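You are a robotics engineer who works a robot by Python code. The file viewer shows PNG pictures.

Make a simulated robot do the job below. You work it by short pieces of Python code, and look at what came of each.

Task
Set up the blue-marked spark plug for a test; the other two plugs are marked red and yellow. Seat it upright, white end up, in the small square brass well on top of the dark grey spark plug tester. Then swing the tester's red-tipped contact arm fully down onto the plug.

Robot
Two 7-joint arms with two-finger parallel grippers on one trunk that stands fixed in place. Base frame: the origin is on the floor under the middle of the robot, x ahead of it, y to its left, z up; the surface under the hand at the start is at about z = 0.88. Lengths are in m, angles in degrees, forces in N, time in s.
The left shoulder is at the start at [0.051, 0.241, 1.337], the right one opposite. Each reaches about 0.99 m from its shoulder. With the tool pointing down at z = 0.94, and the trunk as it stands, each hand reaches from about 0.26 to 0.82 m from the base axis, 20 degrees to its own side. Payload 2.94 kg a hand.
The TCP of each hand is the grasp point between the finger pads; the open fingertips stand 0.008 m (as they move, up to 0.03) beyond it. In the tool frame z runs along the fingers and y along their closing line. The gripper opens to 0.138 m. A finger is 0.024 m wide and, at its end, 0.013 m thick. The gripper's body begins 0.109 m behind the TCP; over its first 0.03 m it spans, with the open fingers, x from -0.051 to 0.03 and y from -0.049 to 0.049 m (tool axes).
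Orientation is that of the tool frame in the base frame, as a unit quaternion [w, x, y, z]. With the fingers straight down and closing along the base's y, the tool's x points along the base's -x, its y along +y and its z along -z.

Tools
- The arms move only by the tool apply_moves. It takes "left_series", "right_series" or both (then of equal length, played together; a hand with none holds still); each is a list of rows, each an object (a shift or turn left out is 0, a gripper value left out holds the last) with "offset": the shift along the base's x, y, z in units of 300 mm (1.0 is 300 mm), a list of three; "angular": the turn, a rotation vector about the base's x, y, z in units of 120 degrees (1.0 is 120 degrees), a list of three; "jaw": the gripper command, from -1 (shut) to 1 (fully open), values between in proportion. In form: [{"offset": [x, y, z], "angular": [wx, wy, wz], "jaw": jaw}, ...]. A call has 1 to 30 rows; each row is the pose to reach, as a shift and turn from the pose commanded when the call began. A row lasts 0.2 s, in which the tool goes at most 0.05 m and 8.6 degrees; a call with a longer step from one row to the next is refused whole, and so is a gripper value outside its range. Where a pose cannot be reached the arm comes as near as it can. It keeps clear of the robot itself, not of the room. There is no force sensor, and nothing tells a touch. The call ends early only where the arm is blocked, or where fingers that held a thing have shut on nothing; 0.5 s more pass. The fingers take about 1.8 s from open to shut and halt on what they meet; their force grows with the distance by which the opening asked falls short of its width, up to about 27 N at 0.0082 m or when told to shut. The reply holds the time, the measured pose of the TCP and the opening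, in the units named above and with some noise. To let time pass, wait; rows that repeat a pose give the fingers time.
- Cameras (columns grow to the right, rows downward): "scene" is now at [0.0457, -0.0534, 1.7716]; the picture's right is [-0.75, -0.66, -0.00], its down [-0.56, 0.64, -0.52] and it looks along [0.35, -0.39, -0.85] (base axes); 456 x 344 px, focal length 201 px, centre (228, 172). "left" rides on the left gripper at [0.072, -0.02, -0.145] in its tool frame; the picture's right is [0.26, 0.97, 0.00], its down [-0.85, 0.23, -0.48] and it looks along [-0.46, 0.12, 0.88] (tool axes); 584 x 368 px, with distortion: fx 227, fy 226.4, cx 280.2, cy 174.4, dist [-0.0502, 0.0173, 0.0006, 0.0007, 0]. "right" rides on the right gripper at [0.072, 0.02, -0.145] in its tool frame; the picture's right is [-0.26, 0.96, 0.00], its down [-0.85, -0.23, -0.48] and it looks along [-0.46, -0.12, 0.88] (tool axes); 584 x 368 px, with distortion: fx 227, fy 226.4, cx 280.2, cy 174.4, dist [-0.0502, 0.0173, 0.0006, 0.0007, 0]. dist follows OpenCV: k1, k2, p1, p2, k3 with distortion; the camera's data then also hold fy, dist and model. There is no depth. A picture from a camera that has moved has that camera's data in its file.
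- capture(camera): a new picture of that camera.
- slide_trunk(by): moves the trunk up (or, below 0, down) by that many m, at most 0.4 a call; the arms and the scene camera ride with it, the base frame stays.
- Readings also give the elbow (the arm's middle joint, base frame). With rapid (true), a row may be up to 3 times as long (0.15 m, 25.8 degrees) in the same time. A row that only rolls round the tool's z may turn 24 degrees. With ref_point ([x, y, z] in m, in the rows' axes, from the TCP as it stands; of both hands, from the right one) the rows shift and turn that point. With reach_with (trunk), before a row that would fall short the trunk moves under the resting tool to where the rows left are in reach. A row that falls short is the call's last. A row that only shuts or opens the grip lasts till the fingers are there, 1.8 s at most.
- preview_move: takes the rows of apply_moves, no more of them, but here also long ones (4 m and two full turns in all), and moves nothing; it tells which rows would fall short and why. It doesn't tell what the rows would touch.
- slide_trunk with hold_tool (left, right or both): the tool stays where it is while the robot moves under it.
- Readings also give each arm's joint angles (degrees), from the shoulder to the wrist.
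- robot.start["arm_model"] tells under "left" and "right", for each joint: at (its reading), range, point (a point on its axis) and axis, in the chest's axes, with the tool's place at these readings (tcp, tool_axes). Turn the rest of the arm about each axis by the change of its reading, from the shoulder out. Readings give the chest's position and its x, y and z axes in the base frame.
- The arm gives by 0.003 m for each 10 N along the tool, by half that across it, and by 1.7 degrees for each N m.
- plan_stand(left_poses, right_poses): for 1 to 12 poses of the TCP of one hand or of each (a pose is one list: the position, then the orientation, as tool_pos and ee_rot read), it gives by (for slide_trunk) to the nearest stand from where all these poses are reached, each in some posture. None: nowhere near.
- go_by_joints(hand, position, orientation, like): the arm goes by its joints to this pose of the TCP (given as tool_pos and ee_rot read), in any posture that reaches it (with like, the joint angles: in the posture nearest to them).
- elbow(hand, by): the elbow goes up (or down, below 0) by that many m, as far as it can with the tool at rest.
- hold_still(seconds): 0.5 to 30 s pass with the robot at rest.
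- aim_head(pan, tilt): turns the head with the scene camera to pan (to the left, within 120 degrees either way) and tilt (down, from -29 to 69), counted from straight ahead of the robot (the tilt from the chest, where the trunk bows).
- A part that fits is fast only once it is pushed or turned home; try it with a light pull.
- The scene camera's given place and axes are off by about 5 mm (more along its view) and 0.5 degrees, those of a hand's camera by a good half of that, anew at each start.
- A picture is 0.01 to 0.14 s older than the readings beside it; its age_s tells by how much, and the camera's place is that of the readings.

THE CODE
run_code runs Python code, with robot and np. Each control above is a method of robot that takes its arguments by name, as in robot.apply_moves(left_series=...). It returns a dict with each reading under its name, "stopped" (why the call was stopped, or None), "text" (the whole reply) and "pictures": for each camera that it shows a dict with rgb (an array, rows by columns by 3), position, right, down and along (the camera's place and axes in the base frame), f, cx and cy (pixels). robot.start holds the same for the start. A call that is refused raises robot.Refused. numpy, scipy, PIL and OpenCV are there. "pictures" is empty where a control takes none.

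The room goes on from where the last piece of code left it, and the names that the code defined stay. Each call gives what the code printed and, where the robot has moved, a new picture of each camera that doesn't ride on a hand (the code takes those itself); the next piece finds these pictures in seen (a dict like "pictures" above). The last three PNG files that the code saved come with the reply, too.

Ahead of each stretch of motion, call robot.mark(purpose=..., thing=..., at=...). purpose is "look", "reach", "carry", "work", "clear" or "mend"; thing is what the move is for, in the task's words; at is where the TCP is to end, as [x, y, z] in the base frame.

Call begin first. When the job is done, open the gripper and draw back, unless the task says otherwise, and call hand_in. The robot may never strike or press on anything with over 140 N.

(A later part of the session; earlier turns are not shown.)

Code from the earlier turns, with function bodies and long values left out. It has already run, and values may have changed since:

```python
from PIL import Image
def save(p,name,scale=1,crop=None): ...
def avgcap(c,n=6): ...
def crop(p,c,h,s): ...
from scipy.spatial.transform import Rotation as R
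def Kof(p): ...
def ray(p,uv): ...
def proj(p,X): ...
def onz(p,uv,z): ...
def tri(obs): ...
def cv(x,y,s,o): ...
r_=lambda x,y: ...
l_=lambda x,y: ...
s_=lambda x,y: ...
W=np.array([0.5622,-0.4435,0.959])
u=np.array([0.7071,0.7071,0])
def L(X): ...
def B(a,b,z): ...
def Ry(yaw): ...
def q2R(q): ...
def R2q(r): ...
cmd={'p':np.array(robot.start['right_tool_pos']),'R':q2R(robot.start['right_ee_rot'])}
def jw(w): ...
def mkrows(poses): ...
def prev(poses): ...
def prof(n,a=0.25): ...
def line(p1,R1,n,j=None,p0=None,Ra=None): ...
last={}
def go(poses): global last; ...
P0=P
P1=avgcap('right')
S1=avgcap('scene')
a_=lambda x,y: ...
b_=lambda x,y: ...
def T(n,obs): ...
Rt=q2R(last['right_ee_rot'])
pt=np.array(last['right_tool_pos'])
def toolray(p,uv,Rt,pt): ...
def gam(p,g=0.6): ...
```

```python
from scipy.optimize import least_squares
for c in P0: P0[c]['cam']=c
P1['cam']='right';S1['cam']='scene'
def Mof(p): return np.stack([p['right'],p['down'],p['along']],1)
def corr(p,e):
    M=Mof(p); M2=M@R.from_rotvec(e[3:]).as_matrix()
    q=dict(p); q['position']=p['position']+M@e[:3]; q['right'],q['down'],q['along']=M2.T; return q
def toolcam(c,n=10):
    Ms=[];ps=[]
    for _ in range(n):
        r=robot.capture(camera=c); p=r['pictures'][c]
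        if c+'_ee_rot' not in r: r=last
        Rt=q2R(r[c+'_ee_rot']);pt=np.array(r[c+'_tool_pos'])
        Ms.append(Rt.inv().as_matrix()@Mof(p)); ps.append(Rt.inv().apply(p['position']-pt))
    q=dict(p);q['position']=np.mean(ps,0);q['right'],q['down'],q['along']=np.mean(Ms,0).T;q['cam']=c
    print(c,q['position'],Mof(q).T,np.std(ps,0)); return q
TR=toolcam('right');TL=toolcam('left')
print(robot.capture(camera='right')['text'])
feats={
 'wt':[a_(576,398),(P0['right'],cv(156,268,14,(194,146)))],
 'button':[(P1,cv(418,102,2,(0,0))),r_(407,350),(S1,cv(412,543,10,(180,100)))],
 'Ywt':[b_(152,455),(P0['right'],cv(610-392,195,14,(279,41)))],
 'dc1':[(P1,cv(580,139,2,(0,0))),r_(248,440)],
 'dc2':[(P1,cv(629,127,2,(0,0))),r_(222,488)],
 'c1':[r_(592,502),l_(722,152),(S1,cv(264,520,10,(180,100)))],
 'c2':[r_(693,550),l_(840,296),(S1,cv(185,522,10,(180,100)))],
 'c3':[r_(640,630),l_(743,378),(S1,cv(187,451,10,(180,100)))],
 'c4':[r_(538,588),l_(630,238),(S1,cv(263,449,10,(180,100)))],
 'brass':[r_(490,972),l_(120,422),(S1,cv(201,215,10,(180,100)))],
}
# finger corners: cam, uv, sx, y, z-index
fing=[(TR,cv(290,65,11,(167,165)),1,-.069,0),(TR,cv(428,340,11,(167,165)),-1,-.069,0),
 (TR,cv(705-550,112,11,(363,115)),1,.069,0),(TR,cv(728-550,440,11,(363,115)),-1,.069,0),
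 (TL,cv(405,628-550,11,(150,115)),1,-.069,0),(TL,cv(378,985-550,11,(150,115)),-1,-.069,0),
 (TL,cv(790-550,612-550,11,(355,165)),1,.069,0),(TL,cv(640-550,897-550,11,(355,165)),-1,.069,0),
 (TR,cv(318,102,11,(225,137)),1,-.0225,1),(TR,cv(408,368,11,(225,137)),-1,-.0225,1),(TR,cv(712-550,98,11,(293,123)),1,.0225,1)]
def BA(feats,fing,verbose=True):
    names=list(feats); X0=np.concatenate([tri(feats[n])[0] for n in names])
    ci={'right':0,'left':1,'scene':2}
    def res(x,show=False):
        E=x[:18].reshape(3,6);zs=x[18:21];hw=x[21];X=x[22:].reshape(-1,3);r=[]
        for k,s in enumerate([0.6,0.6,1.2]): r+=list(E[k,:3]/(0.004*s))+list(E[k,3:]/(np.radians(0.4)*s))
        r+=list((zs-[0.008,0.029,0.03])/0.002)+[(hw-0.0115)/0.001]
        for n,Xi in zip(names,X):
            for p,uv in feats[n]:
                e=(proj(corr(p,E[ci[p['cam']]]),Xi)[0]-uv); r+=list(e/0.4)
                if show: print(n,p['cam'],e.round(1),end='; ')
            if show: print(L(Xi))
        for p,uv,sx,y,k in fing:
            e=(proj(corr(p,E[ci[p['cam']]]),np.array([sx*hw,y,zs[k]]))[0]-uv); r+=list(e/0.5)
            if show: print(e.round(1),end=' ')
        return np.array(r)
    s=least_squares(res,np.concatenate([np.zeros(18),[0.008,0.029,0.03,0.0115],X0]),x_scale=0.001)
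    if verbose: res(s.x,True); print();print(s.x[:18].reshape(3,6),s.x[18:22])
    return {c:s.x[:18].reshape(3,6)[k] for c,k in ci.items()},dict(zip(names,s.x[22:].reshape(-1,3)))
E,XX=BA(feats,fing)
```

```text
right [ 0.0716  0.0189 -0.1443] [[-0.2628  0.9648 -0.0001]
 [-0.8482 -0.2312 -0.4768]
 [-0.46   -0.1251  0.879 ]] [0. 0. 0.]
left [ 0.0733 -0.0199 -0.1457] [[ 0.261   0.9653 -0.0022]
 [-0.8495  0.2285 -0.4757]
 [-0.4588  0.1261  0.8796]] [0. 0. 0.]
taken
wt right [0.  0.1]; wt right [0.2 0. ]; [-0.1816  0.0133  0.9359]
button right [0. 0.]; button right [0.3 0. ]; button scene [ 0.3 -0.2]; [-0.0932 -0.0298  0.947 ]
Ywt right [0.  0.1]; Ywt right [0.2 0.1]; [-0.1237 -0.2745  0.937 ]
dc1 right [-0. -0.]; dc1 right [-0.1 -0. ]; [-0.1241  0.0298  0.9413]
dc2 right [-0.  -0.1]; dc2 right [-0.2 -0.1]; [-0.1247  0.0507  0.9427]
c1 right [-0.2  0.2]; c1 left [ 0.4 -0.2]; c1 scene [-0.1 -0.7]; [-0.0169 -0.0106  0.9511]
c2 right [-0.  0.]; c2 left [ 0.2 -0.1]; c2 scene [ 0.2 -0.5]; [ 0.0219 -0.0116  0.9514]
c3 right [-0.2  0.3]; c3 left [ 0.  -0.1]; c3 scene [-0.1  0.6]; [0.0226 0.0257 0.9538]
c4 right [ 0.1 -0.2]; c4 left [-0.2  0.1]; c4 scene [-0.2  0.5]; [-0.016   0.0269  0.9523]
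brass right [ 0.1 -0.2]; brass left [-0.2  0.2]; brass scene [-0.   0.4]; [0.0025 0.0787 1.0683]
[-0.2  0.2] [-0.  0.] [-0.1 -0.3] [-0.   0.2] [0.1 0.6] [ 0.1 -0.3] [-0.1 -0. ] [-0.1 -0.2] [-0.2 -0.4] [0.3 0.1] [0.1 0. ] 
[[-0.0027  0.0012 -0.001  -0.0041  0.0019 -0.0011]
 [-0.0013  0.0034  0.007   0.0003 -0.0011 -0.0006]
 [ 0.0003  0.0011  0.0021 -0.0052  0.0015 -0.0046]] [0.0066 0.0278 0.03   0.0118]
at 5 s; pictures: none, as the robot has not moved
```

```python
TR['position']=np.array([0.072,0.02,-0.145]);TL['position']=np.array([0.072,-0.02,-0.145])
def tcp_from(p,Tc=TR):
    Rm=Mof(p)@Mof(Tc).T; return p['position']-Rm@Tc['position'],R.from_matrix(Rm)
print(tcp_from(P1)[0],cmd['p'],tcp_from(P0['right'])[0],robot.start['right_tool_pos'],tcp_from(P0['left'],TL)[0])
E,XX=BA(feats,fing)
q=corr(P1,E['right'])
o=XX['Ywt']
for n,xy in [('term',(40,492)),('band',(320,398)),('hextop',(548,312)),('bot',(705,255))]:
    zs=np.linspace(0.86,0.96,501); uv=proj(q,np.stack([o[0]+0*zs,o[1]+0*zs,zs],1)); e=np.linalg.norm(uv-b_(*xy)[1],axis=1); print(n,zs[e.argmin()],e.min())
```

```text
[ 0.4395 -0.5781  1.0051] [ 0.4392 -0.5778  1.005 ] [ 0.3428 -0.3783  1.2446] [0.3427, -0.3772, 1.2435] [ 0.5788 -0.1034  1.292 ]
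wt right [0.1 0.1]; wt right [ 0.3 -0. ]; [-0.1814  0.0124  0.937 ]
button right [0. 0.]; button right [ 0.3 -0. ]; button scene [ 0.2 -0.2]; [-0.0938 -0.0303  0.9481]
Ywt right [0.  0.1]; Ywt right [0.1 0.1]; [-0.1241 -0.2739  0.9371]
dc1 right [-0. -0.]; dc1 right [-0.1 -0. ]; [-0.1243  0.0288  0.9428]
dc2 right [-0.  -0.1]; dc2 right [-0.2 -0.1]; [-0.1249  0.0494  0.9443]
c1 right [-0.2  0.1]; c1 left [ 0.3 -0.2]; c1 scene [-0.1 -0.7]; [-0.0176 -0.0113  0.952 ]
c2 right [ 0.  -0.1]; c2 left [ 0.1 -0. ]; c2 scene [ 0.2 -0.5]; [ 0.0211 -0.0122  0.9522]
c3 right [-0.1  0.3]; c3 left [ 0.  -0.1]; c3 scene [-0.1  0.6]; [0.0218 0.025  0.9545]
c4 right [ 0.1 -0.2]; c4 left [-0.3  0.1]; c4 scene [-0.2  0.5]; [-0.0167  0.0261  0.9533]
brass right [ 0.1 -0.1]; brass left [-0.1  0.1]; brass scene [-0.   0.4]; [0.0016 0.078  1.0689]
[-0.2  0.2] [-0.1  0.1] [-0.1 -0.3] [-0.1  0.2] [0.1 0.5] [ 0.1 -0.3] [-0.1 -0. ] [-0.1 -0.2] [-0.2 -0.4] [0.2 0.1] [0.1 0.1] 
[[-0.0038  0.0016 -0.     -0.0032  0.0033 -0.001 ]
 [-0.0008  0.0026  0.0058  0.     -0.0014 -0.0011]
 [ 0.0004  0.001   0.0022 -0.0051  0.002  -0.0045]] [0.0066 0.0278 0.03   0.0118]
term 0.9458 0.2757804843460572
band 0.9226 0.18248840569773817
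hextop 0.8997999999999999 0.04151276632862358
bot 0.8815999999999999 0.07696033394215396
at 5 s; pictures: none, as the robot has not moved
```

```python
g=B(-0.1815,0.0127,0.938)
robot.mark(purpose='reach',thing='blue-marked spark plug',at=[float(x) for x in g])
ps=line(g,Ry(-135),6,None)+[(g,Ry(-135),-1)]
go(ps)
P2=avgcap('right');P2['cam']='right'
save(P2,'r.png',2);save(gam(P2),'a.png',10,(230,105,340,215))
```

```text
time: 7.6
left_tool_pos: [0.58, -0.1039, 1.2912]
left_ee_rot: [0.0, -0.001, 1.0, 0.0]
left_width: 0.138
left_joint angles: [100.4, 15.3, -48.4, 70.6, 89.9, -115.2, 77.3]
left_elbow: [0.4149, 0.1796, 1.4014]
right_tool_pos: [0.4424, -0.5803, 0.9392]
right_ee_rot: [0.001, 0.923, 0.384, 0.003]
right_width: 0.0128
right_joint angles: [18.3, 86.4, -31.0, 83.5, -91.1, 74.6, -44.7]
right_elbow: [0.1079, -0.6189, 1.2881]
right joints allow a turn about the tool's z of: [210.0, -120.0]
trunk travel left (down, up): [-0.484, 0.25]
chest position: [0.0086, -0.0018, 1.3129]
chest axes: [[0.9997, 0.0, -0.024], [0.0, 1.0, 0.0005], [0.024, -0.0005, 0.9997]]
head pan, tilt: [-48.5, 58.3]
stopped None L [-0.1814  0.012   0.9392] err [-0.0004  0.0005  0.0012] [ 0.0257 -0.3616  0.178 ]
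at 8 s; pictures: scene, r.png, a.png
```

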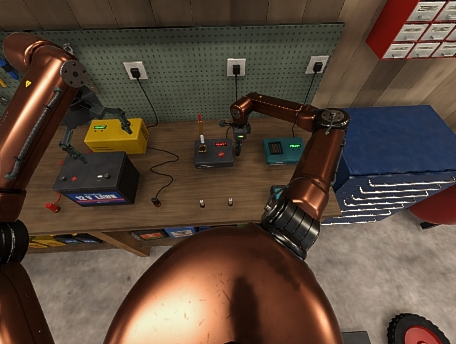

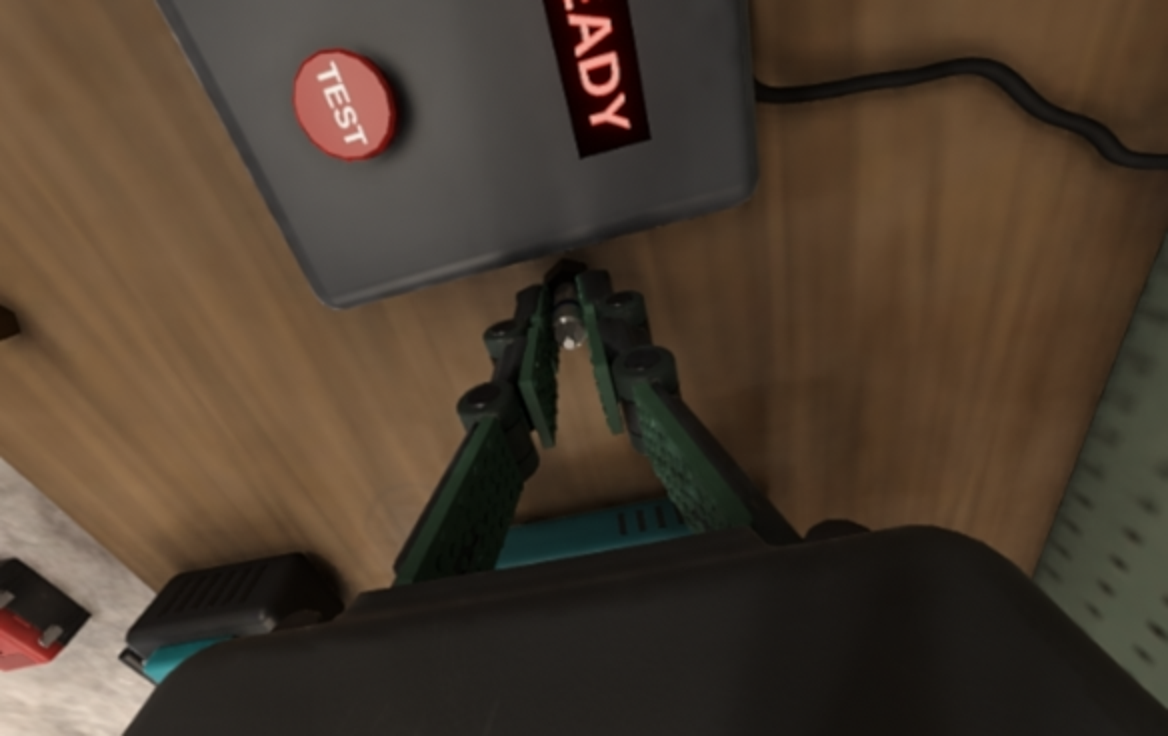

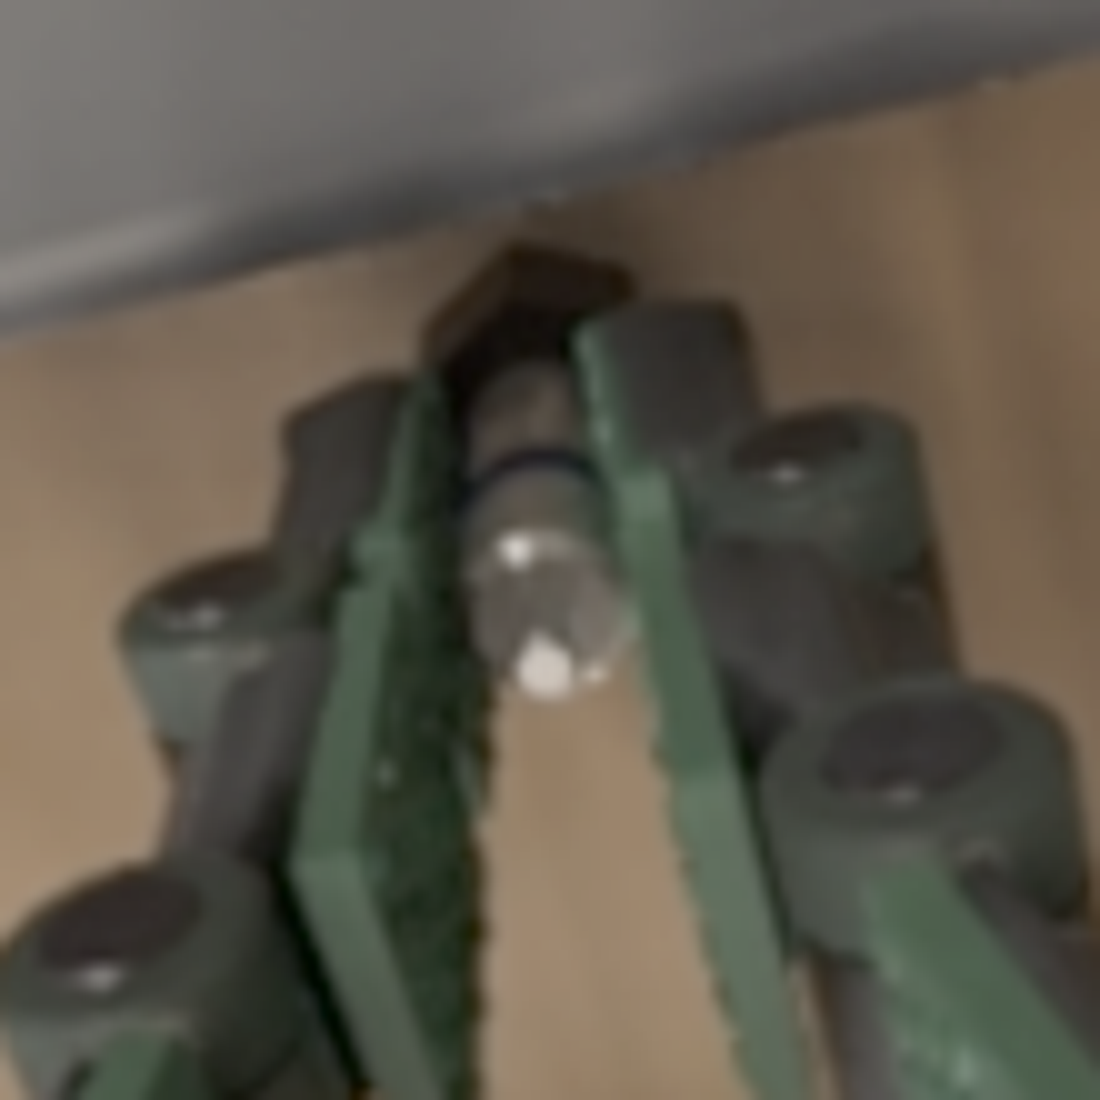

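```python
from scipy.interpolate import PchipInterpolator
def curve(way,n,j=None,a=0.25):
    # way: list of (pos,yaw)
    Pn=np.array([w[0] for w in way]);Y=np.array([w[1] for w in way],float)
    s=np.concatenate([[0],np.cumsum(np.linalg.norm(np.diff(Pn,axis=0),axis=1))]);s/=s[-1]
    f=PchipInterpolator(s,Pn);fy=PchipInterpolator(s,Y)
    return [(f(t),Ry(float(fy(t))),j) for t in prof(n,a)]
way=[(cmd['p'],-135),(B(-0.1815,0.0127,1.0),-135),(B(-0.150,0.012,1.045),-115),(B(-0.06,0.008,1.052),-70),(B(0.002,0.006,1.035),-45)]
ps=curve(way,20)
robot.mark(purpose='carry',thing='blue-marked spark plug',at=[float(x) for x in B(0.002,0.006,0.996)])
go(ps)
P3=avgcap('right');P3['cam']='right'
save(P3,'r.png',2);save(gam(P3),'a.png',10,(230,95,340,205))
```

```text
Traceback (most recent call last):
  File "code13", line 12, in <module>
    go(ps)
    ~~^^^^
  File "code6", line 13, in go
    r=robot.apply_moves(right_series=mkrows(poses))
Refused: row 12 steps farther than a row can; nothing moved
at 8 s; pictures: scene
```

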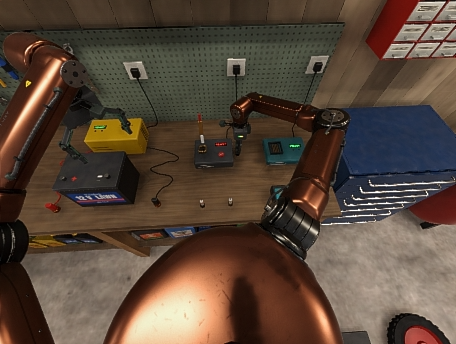

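```python
ps=curve(way,22)
go(ps)
P3=avgcap('right');P3['cam']='right'
save(P3,'r.png',2);save(gam(P3),'a.png',10,(230,95,340,205))
```

```text
time: 12.4
left_tool_pos: [0.5802, -0.1038, 1.2911]
left_ee_rot: [0.0, -0.001, 1.0, 0.0]
left_width: 0.138
left_joint angles: [100.4, 15.3, -48.4, 70.6, 89.9, -115.2, 77.3]
left_elbow: [0.4149, 0.1796, 1.4014]
right_tool_pos: [0.5681, -0.4464, 1.037]
right_ee_rot: [-0.001, 0.383, 0.924, 0.001]
right_width: 0.0128
right_joint angles: [49.1, 70.4, -38.3, 77.8, -99.7, 95.3, -121.1]
right_elbow: [0.241, -0.5629, 1.2663]
right joints allow a turn about the tool's z of: [300.0, -50.0]
trunk travel left (down, up): [-0.484, 0.25]
chest position: [0.0088, -0.0017, 1.3129]
chest axes: [[0.9997, 0.0, -0.0241], [0.0, 1.0, 0.0004], [0.0241, -0.0004, 0.9997]]
head pan, tilt: [-48.5, 58.3]
stopped None L [0.0021 0.0062 1.037 ] err [ 0.0002 -0.0001  0.002 ] [ 0.1497  0.062  -0.0282]
at 12 s; pictures: scene, r.png, a.png
```

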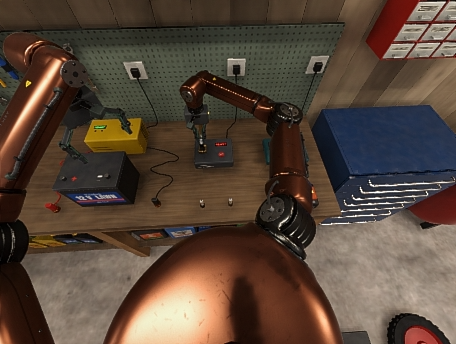

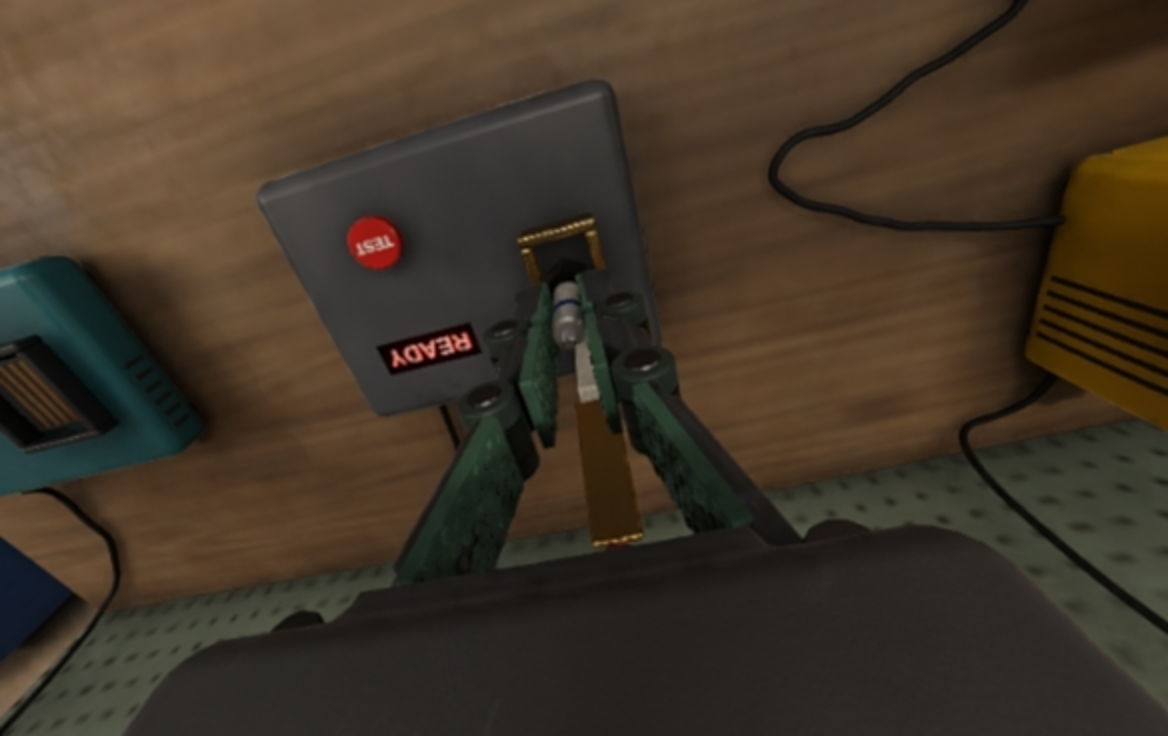

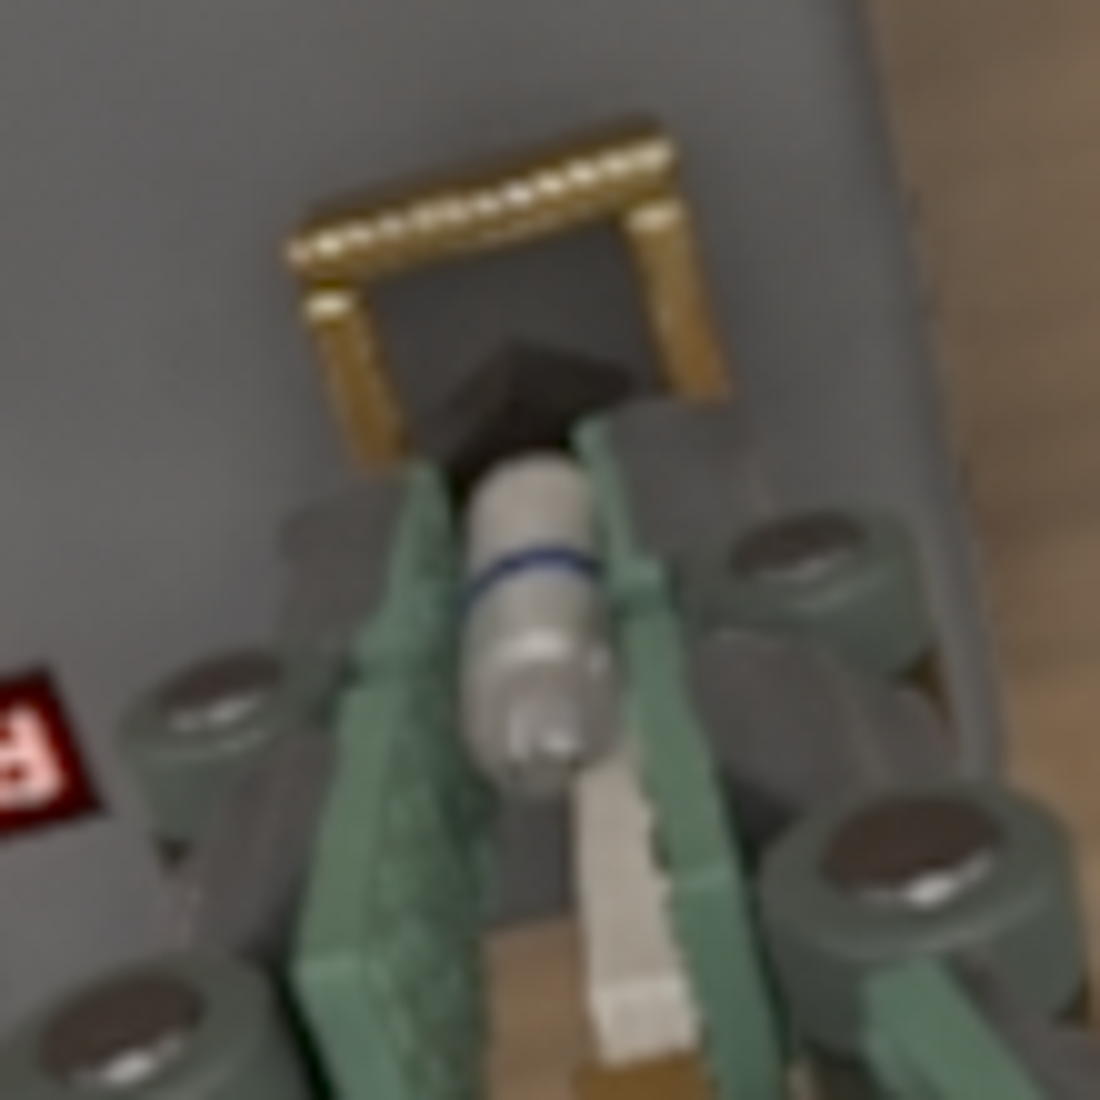

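```python
c_=lambda x,y:(P3,cv(x,y,10,(230,95)))
f2=lambda p,x,y:(p,cv(x,y,2,(0,0)))
feats['c1'].append(c_(287,245));feats['c2'].append(c_(675,142))
feats['button']+= [f2(P2,342,104),f2(P3,373.5,244)]
feats['dc1']+=[f2(P2,580,158),f2(P3,376,348)]
feats['dc2']+=[f2(P2,651,139),f2(P3,391,375)]
feats['brass'].append(f2(P3,618,541))
feats['post']=[r_(532,760),l_(470,383),c_(648,1020)]
E,XX=BA(feats,fing)
q=corr(P3,E['right'])
zr=(XX['c1'][2]+XX['c2'][2])/2
for xy in [(362,287),(625,215),(408,450),(672,395),(358,465),(730,395)]: print(xy,L(onz(q,c_(*xy)[1],zr)))
print('tcp',L(tcp_from(P3)[0]),L(tcp_from(P2)[0]))
for xy in [(517,340),(635,375),(425,425)]: print('hex',L(onz(q,c_(*xy)[1],1.036-0.058)))
print('top',L(onz(q,c_(543,712)[1],1.035)))
for xy in [(262,190),(605,82),(378,412)]: print('box',L(onz(q,f2(P3,*xy)[1],0.937)))
```

```text
wt right [0. 0.]; wt right [ 0.1 -0. ]; [-0.1819  0.0125  0.935 ]
button right [ 1.2 -0.9]; button right [0.3 0.5]; button scene [ 0.1 -0.2]; button right [-0.7  1. ]; button right [ 0.6 -0.3]; [-0.0929 -0.0291  0.9466]
Ywt right [0.  0.1]; Ywt right [0.1 0.1]; [-0.1228 -0.2749  0.9353]
dc1 right [ 0.9 -0.6]; dc1 right [-0.1  0.3]; dc1 right [-0.4  0.2]; dc1 right [-0.4 -0.5]; [-0.1242  0.0302  0.9404]
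dc2 right [ 1. -1.]; dc2 right [-0.1 -0.2]; dc2 right [-0.6  0.5]; dc2 right [-0.3 -0.1]; [-0.1248  0.0516  0.939 ]
c1 right [-0.3  0.2]; c1 left [ 0.4 -0.3]; c1 scene [-0.  -0.7]; c1 right [ 0.1 -0. ]; [-0.0183 -0.0126  0.9544]
c2 right [0.2 0.4]; c2 left [0.2 0.7]; c2 scene [ 0.  -0.6]; c2 right [-0.6 -0.2]; [ 0.0213 -0.0125  0.9545]
c3 right [-0.2  0.4]; c3 left [ 0.1 -0.1]; c3 scene [-0.   0.6]; [0.021  0.0238 0.9568]
c4 right [ 0. -0.]; c4 left [-0.2  0.1]; c4 scene [-0.1  0.5]; [-0.0174  0.0248  0.9556]
brass right [0.1 0.3]; brass left [-0.2  0.3]; brass scene [0.  0.3]; brass right [-0.1 -0.2]; [0.0008 0.0772 1.0706]
post right [-0.9 -0. ]; post left [-0.2 -0.6]; post right [ 0.8 -0.3]; [-0.0006  0.0611  0.9957]
[-0.   0.8] [0.3 0.6] [-0.5 -0.6] [-0.3 -0.2] [0.  0.7] [ 0.1 -0.2] [-0.1 -0.2] [-0.  -0.2] [-0.2 -0.3] [0.4 0.2] [-0.2 -0. ] 
[[-0.0042  0.0017 -0.0006 -0.0027  0.005   0.0047]
 [-0.0003  0.0029  0.0055  0.0011 -0.0042  0.0002]
 [ 0.0003  0.0009  0.0025 -0.005   0.0018 -0.0023]] [0.0063 0.0279 0.03   0.0118]
(362, 287) [-0.0123 -0.0065  0.9544]
(625, 215) [ 0.0154 -0.0064  0.9544]
(408, 450) [-0.0128  0.0116  0.9544]
(672, 395) [0.0155 0.0132 0.9544]
(358, 465) [-0.0184  0.0118  0.9544]
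(730, 395) [0.0214 0.0148 0.9544]
tcp [0.0018 0.0069 1.0361] [-0.1808  0.0122  0.938 ]
hex [ 0.0031 -0.0038  0.978 ]
hex [0.0128 0.0024 0.978 ]
hex [-0.0074  0.0019  0.978 ]
top [0.0016 0.0066 1.035 ]
box [-0.1423 -0.0704  0.937 ]
box [ 0.042  -0.0692  0.937 ]
box [-0.1469  0.0771  0.937 ]
at 12 s; pictures: none, as the robot has not moved
```

```python
tg=B(0.0012,0.0062,0.995)
robot.mark(purpose='carry',thing='blue-marked spark plug',at=[float(x) for x in tg])
go(line(tg,Ry(-45),8))
P4=avgcap('right');P4['cam']='right'
save(P4,'r.png',2);save(gam(P4),'a.png',10,(230,95,340,205))
print(L(tcp_from(P4)[0]))
```

```text
time: 14.3
left_tool_pos: [0.5793, -0.1031, 1.2919]
left_ee_rot: [0.001, -0.001, 1.0, -0.001]
left_width: 0.138
left_joint angles: [100.4, 15.3, -48.4, 70.6, 89.9, -115.2, 77.3]
left_elbow: [0.4149, 0.1796, 1.4014]
right_tool_pos: [0.5679, -0.4474, 0.9988]
right_ee_rot: [0.0, 0.383, 0.924, 0.0]
right_width: 0.0128
right_joint angles: [46.6, 69.1, -39.5, 77.1, -101.1, 91.6, -121.5]
right_elbow: [0.2375, -0.5612, 1.25]
right joints allow a turn about the tool's z of: [300.0, -50.0]
trunk travel left (down, up): [-0.484, 0.25]
chest position: [0.0081, -0.0015, 1.313]
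chest axes: [[0.9997, -0.0001, -0.0235], [0.0001, 1.0, 0.0002], [0.0235, -0.0002, 0.9997]]
head pan, tilt: [-48.5, 58.3]
stopped None L [0.0013 0.0068 0.9988] err [ 0.0005 -0.0004  0.0038] [ 0.      0.     -0.0282]
[0.001  0.0069 0.9982]
at 14 s; pictures: scene, r.png, a.png
```

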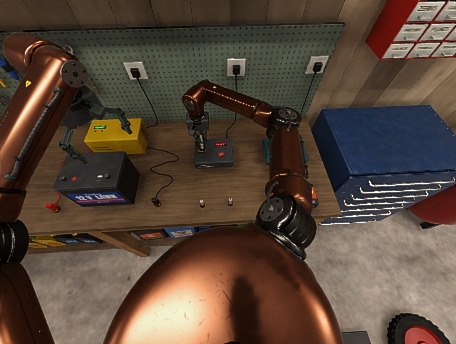

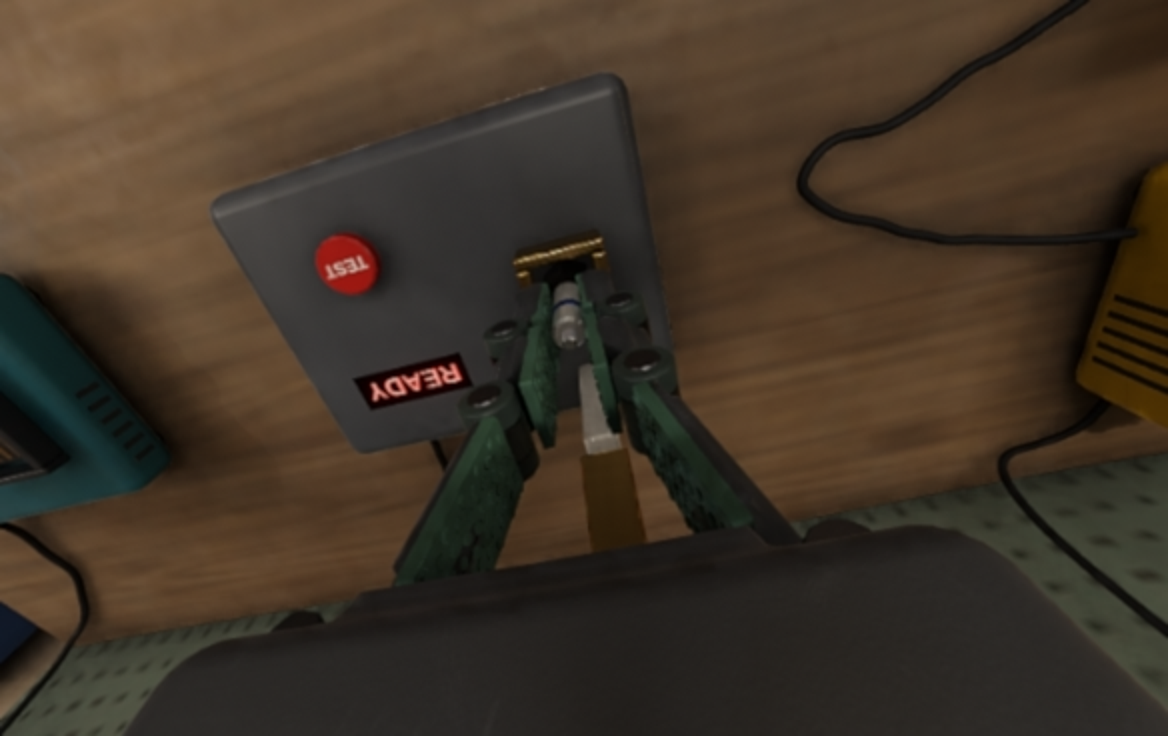

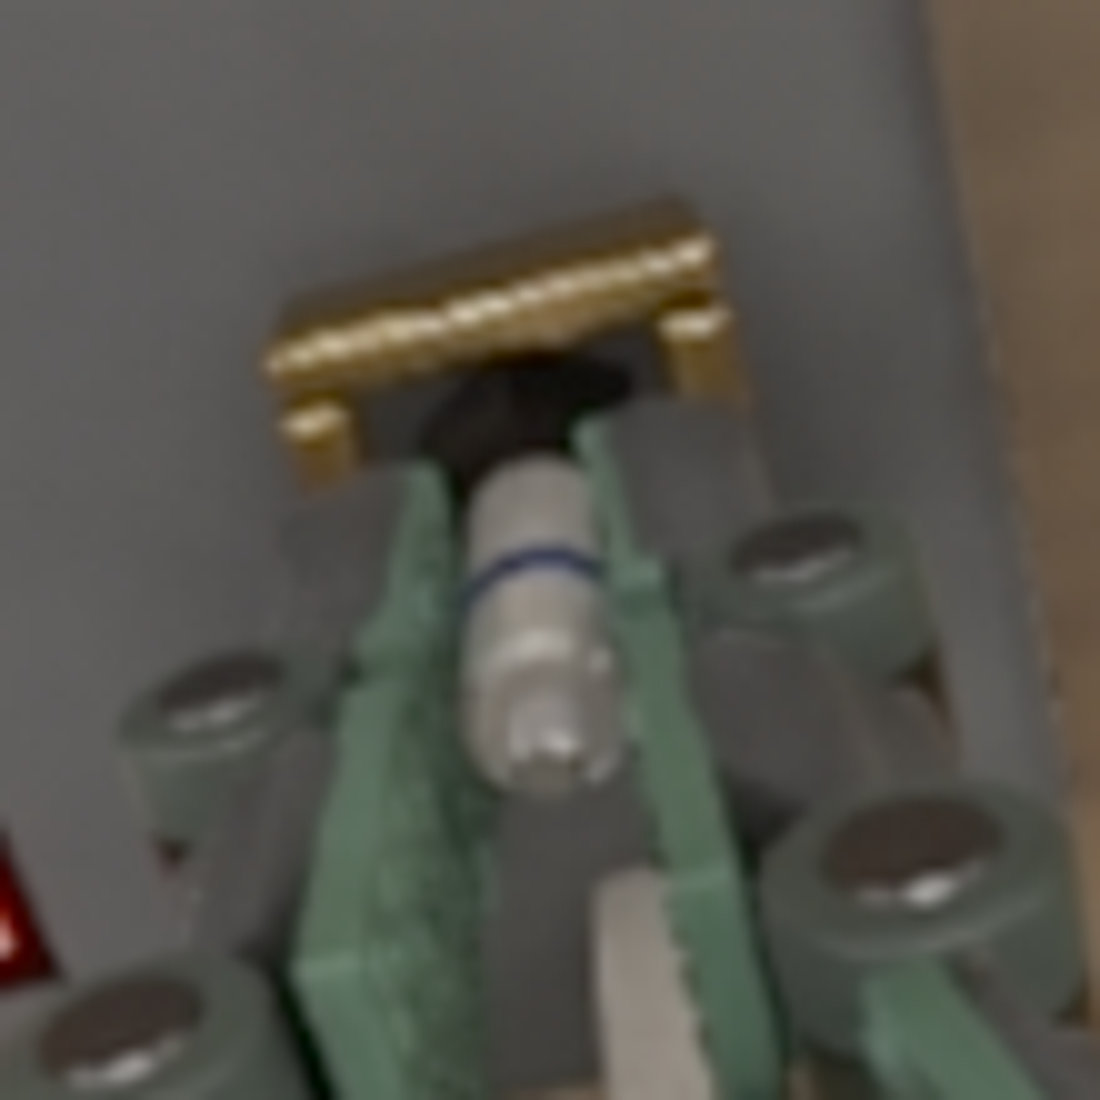

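```python
Image.fromarray(np.hstack([np.array(Image.fromarray(np.uint8(gam(p)['rgb'])).crop((275,170,335,280)).resize((600,1100),Image.BICUBIC)) for p in (P3,P4)])).save('a.png')
save(gam(P0['left']),'l.png',11,(0,30,105,85))
save(gam(P0['right']),'r.png',12,(245,205,285,285))
def onu(p,uv,uu=0.001):
    o,v=ray(corr(p,E[p['cam']]),uv); return L(o+v*(uu-(o-W)@u)/(v@u))
def Tc(obs): X,e=tri([(corr(p,E[p['cam']]),uv) for p,uv in obs]); return L(X),e
print(Tc([r_(460,1100),(S1,cv(192,142,10,(180,100)))]))
```

```text
(array([0.0018, 0.0942, 1.1022]), [array([-0.2,  0.3]), array([-0. ,  0.1])])
at 14 s; pictures: a.png, l.png, r.png
```

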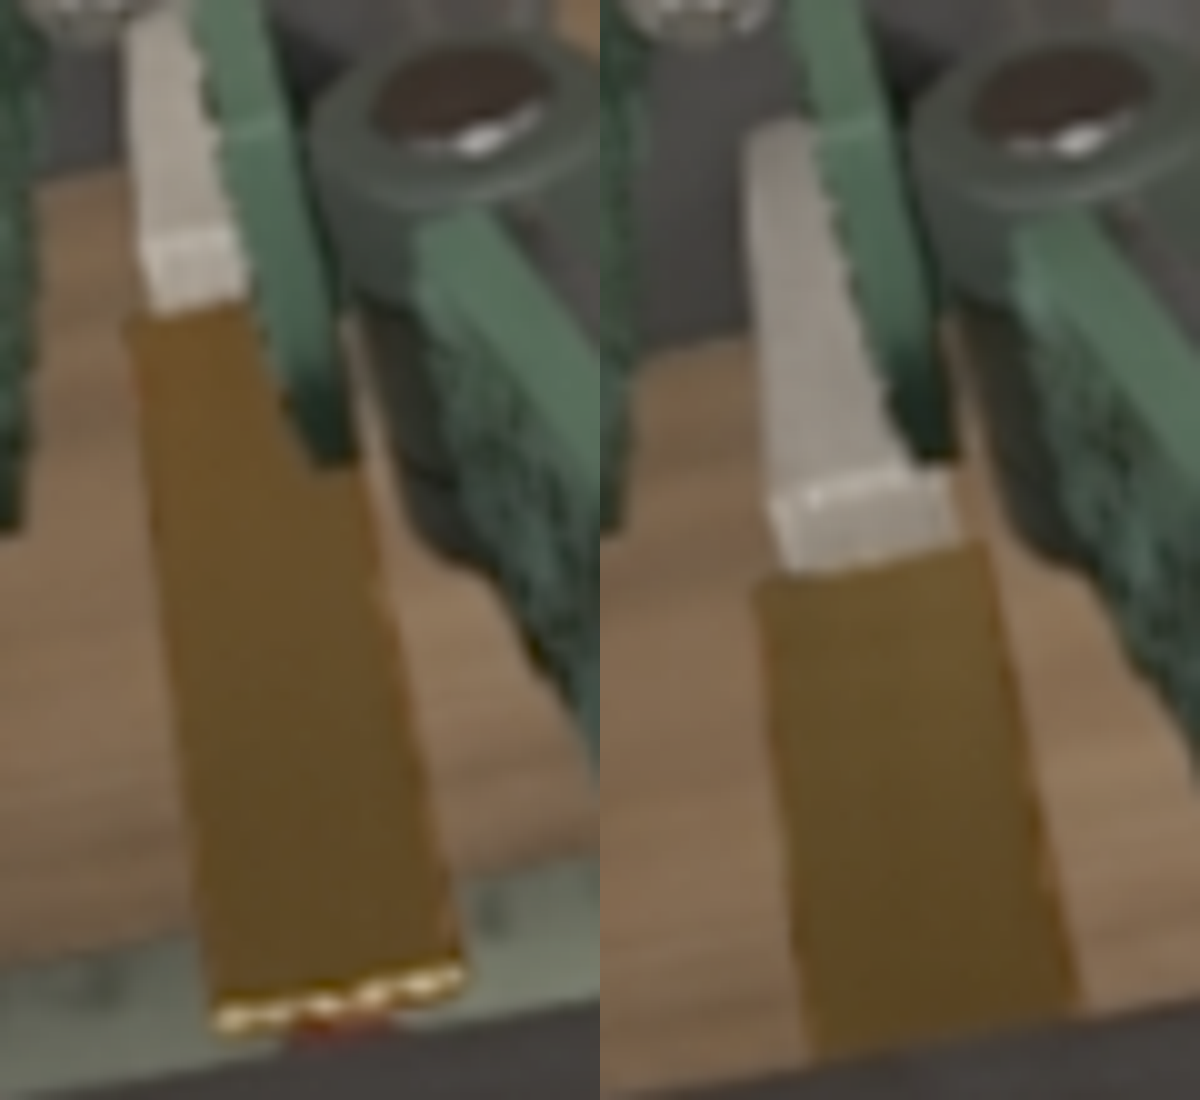

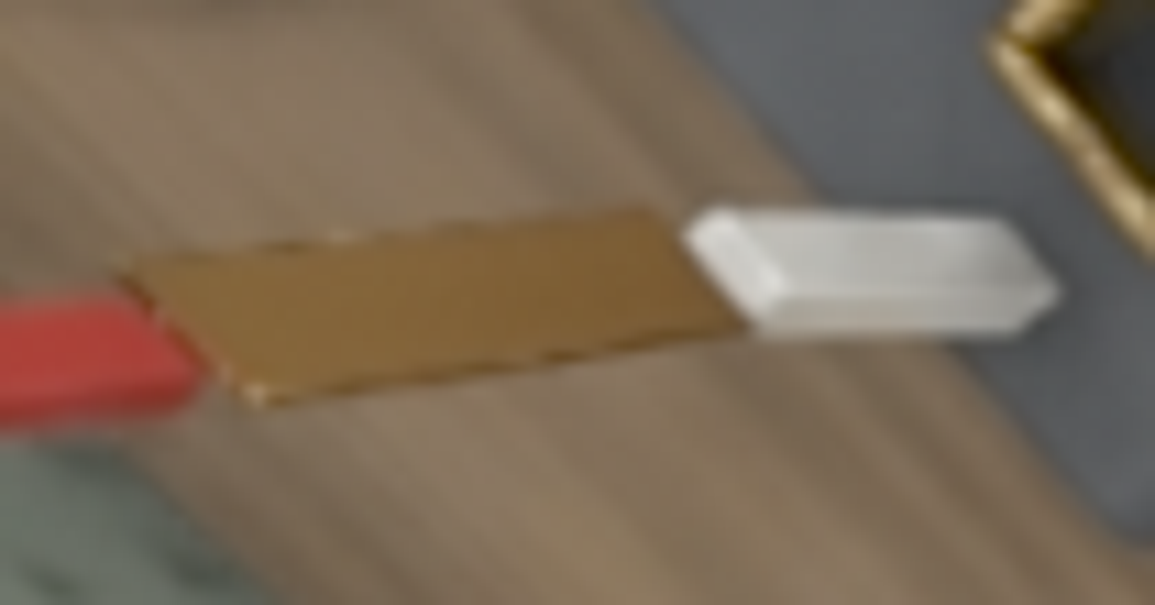

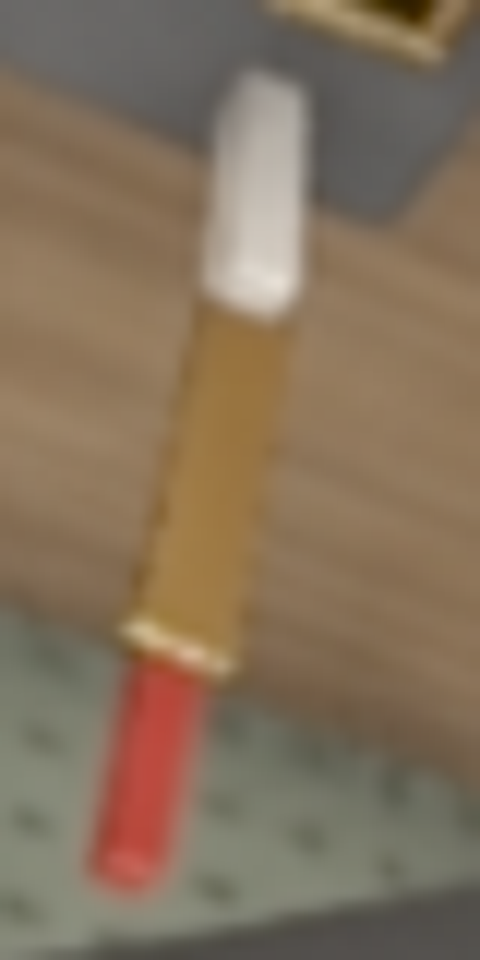

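```python
l2=lambda x,y:(P0['left'],cv(x,y,11,(0,30)))
r2=lambda x,y:(P0['right'],cv(x,y,12,(245,205)))
p3=lambda x,y:(P3,cv(x,y,10,(275,170)))
p4=lambda x,y:(P4,cv(x-600,y,10,(275,170)))
print('blade root -u',Tc([l2(648,205),p3(125,320),p4(752,585)]))
print('blade root +u',Tc([l2(750,322),p4(987,540)]))
print('blade end -u',Tc([l2(125,260),p3(212,1020),r2(122,628)]))
print('blade end +u',Tc([l2(258,395),p3(466,970),r2(238,668)]))
print('post top front -u',Tc([l2(725,207),p3(138,235),p4(767,495)]))
print('post top front +u',Tc([l2(790,290),p4(945,465)]))
print('post top back +u',onu(*l2(755,330),0.008))
print('post bot front +u',onu(*l2(1060,290),0.008),'back',onu(*l2(1020,333),0.008))
print('red root front +u',onu(*l2(205,372),0.007),'back',onu(*l2(180,408),0.007))
print('red far front +u',onu(*l2(0,392),0.007),'back',onu(*l2(0,432),0.007), 'front -u',onu(*l2(0,305),-0.005),onu(*l2(120,295),-0.005))
print('red tip',onu(*r2(128,868)),onu(*r2(88,868),-0.005),onu(*r2(168,868),0.007))
print('red width',L(onz(corr(P3,E['right']),p3(285,1040)[1],1.07)),L(onz(corr(P3,E['right']),p3(405,1020)[1],1.07)))
print('red width',L(onz(corr(P0['right'],E['right']),r2(92,848)[1],1.10)),L(onz(corr(P0['right'],E['right']),r2(168,868)[1],1.10)))
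```

```text
blade root -u (array([-0.0085,  0.0585,  1.0051]), [array([0.2, 0. ]), array([-0., -0.]), array([-0. ,  0.3])])
blade root +u (array([0.0107, 0.0574, 1.0072]), [array([ 0.2, -0. ]), array([-0. ,  0.4])])
blade end -u (array([-0.0096,  0.0785,  1.0685]), [array([-0.7,  0.4]), array([-0.5, -0.2]), array([ 0.3, -0.3])])
blade end +u (array([0.0103, 0.0747, 1.0719]), [array([0.1, 0.1]), array([-0. ,  0.4]), array([ 0. , -0.1])])
post top front -u (array([-0.0057,  0.0539,  0.9987]), [array([-0.4,  0. ]), array([0.1, 0.2]), array([ 0. , -0.9])])
post top front +u (array([0.0091, 0.0517, 1.0031]), [array([-0.2,  0.1]), array([-0. , -0.4])])
post top back +u [0.008  0.0647 0.9984]
post bot front +u [0.008  0.0542 0.9407] back [0.008  0.068  0.9382]
red root front +u [0.007  0.0748 1.0755] back [0.007  0.0835 1.0738]
red far front +u [0.007  0.0789 1.0968] back [0.007  0.0883 1.0922] front -u [-0.005   0.0806  1.0848] [-0.005   0.0778  1.0728]
red tip [0.001  0.0918 1.1038] [-0.005   0.0941  1.1046] [0.007  0.0895 1.1031]
red width [-0.0041  0.0806  1.07  ] [0.005  0.0809 1.07  ]
red width [-0.0044  0.0949  1.1   ] [0.0087 0.0933 1.1   ]
at 14 s; pictures: none, as the robot has not moved
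```

```python
tg=B(0.001,0.086,1.112)
robot.mark(purpose='clear',thing='blue-marked spark plug',at=[float(x) for x in cmd['p']])
go([(cmd['p'],cmd['R'],jw(0.042))])
P5=avgcap('right');P5['cam']='right'
save(gam(P5),'a.png',10,(230,95,340,205))
if last['right_width']>0.036:
    robot.mark(purpose='reach',thing="tester's red-tipped contact arm",at=[float(x) for x in tg])
    go(curve([(cmd['p'],-45),(B(0.0012,0.0062,1.04),-45),(B(0.001,0.03,1.095),-45),(tg,-45)],11))
    P6=avgcap('right');P6['cam']='right'
    save(P6,'r.png',2);save(gam(P6),'b.png',7,(220,40,350,200))
```

```text
time: 15.3
left_tool_pos: [0.5799, -0.1036, 1.2907]
left_ee_rot: [0.0, -0.001, 1.0, -0.001]
left_width: 0.138
left_joint angles: [100.4, 15.3, -48.4, 70.6, 89.9, -115.2, 77.3]
left_elbow: [0.4149, 0.1796, 1.4014]
right_tool_pos: [0.5675, -0.4483, 0.9959]
right_ee_rot: [0.0, 0.383, 0.924, 0.0]
right_width: 0.0418
right_joint angles: [46.5, 69.0, -39.5, 77.0, -101.2, 91.4, -121.5]
right_elbow: [0.2395, -0.559, 1.2518]
right joints allow a turn about the tool's z of: [300.0, -50.0]
trunk travel left (down, up): [-0.484, 0.25]
chest position: [0.0087, -0.0018, 1.3129]
chest axes: [[0.9997, 0.0001, -0.0241], [-0.0001, 1.0, 0.0005], [0.0241, -0.0005, 0.9997]]
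head pan, tilt: [-48.5, 58.3]
stopped None L [0.0004 0.0071 0.9959] err [ 0.0001 -0.0013  0.0009] [ 0.      0.     -0.0282]
time: 18.0
left_tool_pos: [0.5798, -0.1036, 1.2907]
left_ee_rot: [0.001, -0.001, 1.0, 0.0]
left_width: 0.138
left_joint angles: [100.4, 15.3, -48.4, 70.6, 89.9, -115.2, 77.3]
left_elbow: [0.4149, 0.1796, 1.4014]
right_tool_pos: [0.6238, -0.5032, 1.1125]
right_ee_rot: [-0.001, 0.383, 0.924, 0.001]
right_width: 0.0418
right_joint angles: [62.5, 67.8, -40.8, 57.3, -101.8, 101.5, -135.1]
right_elbow: [0.2853, -0.5385, 1.3065]
right joints allow a turn about the tool's z of: [310.0, -30.0]
trunk travel left (down, up): [-0.484, 0.25]
chest position: [0.0086, -0.0018, 1.3129]
chest axes: [[0.9997, 0.0, -0.024], [0.0, 1.0, 0.0004], [0.024, -0.0004, 0.9997]]
head pan, tilt: [-48.5, 58.3]
stopped None L [0.0013 0.0858 1.1125] err [0.0001 0.0004 0.0005] [ 0.1497  0.062  -0.0282]
at 18 s; pictures: scene, a.png, r.png, b.png
```

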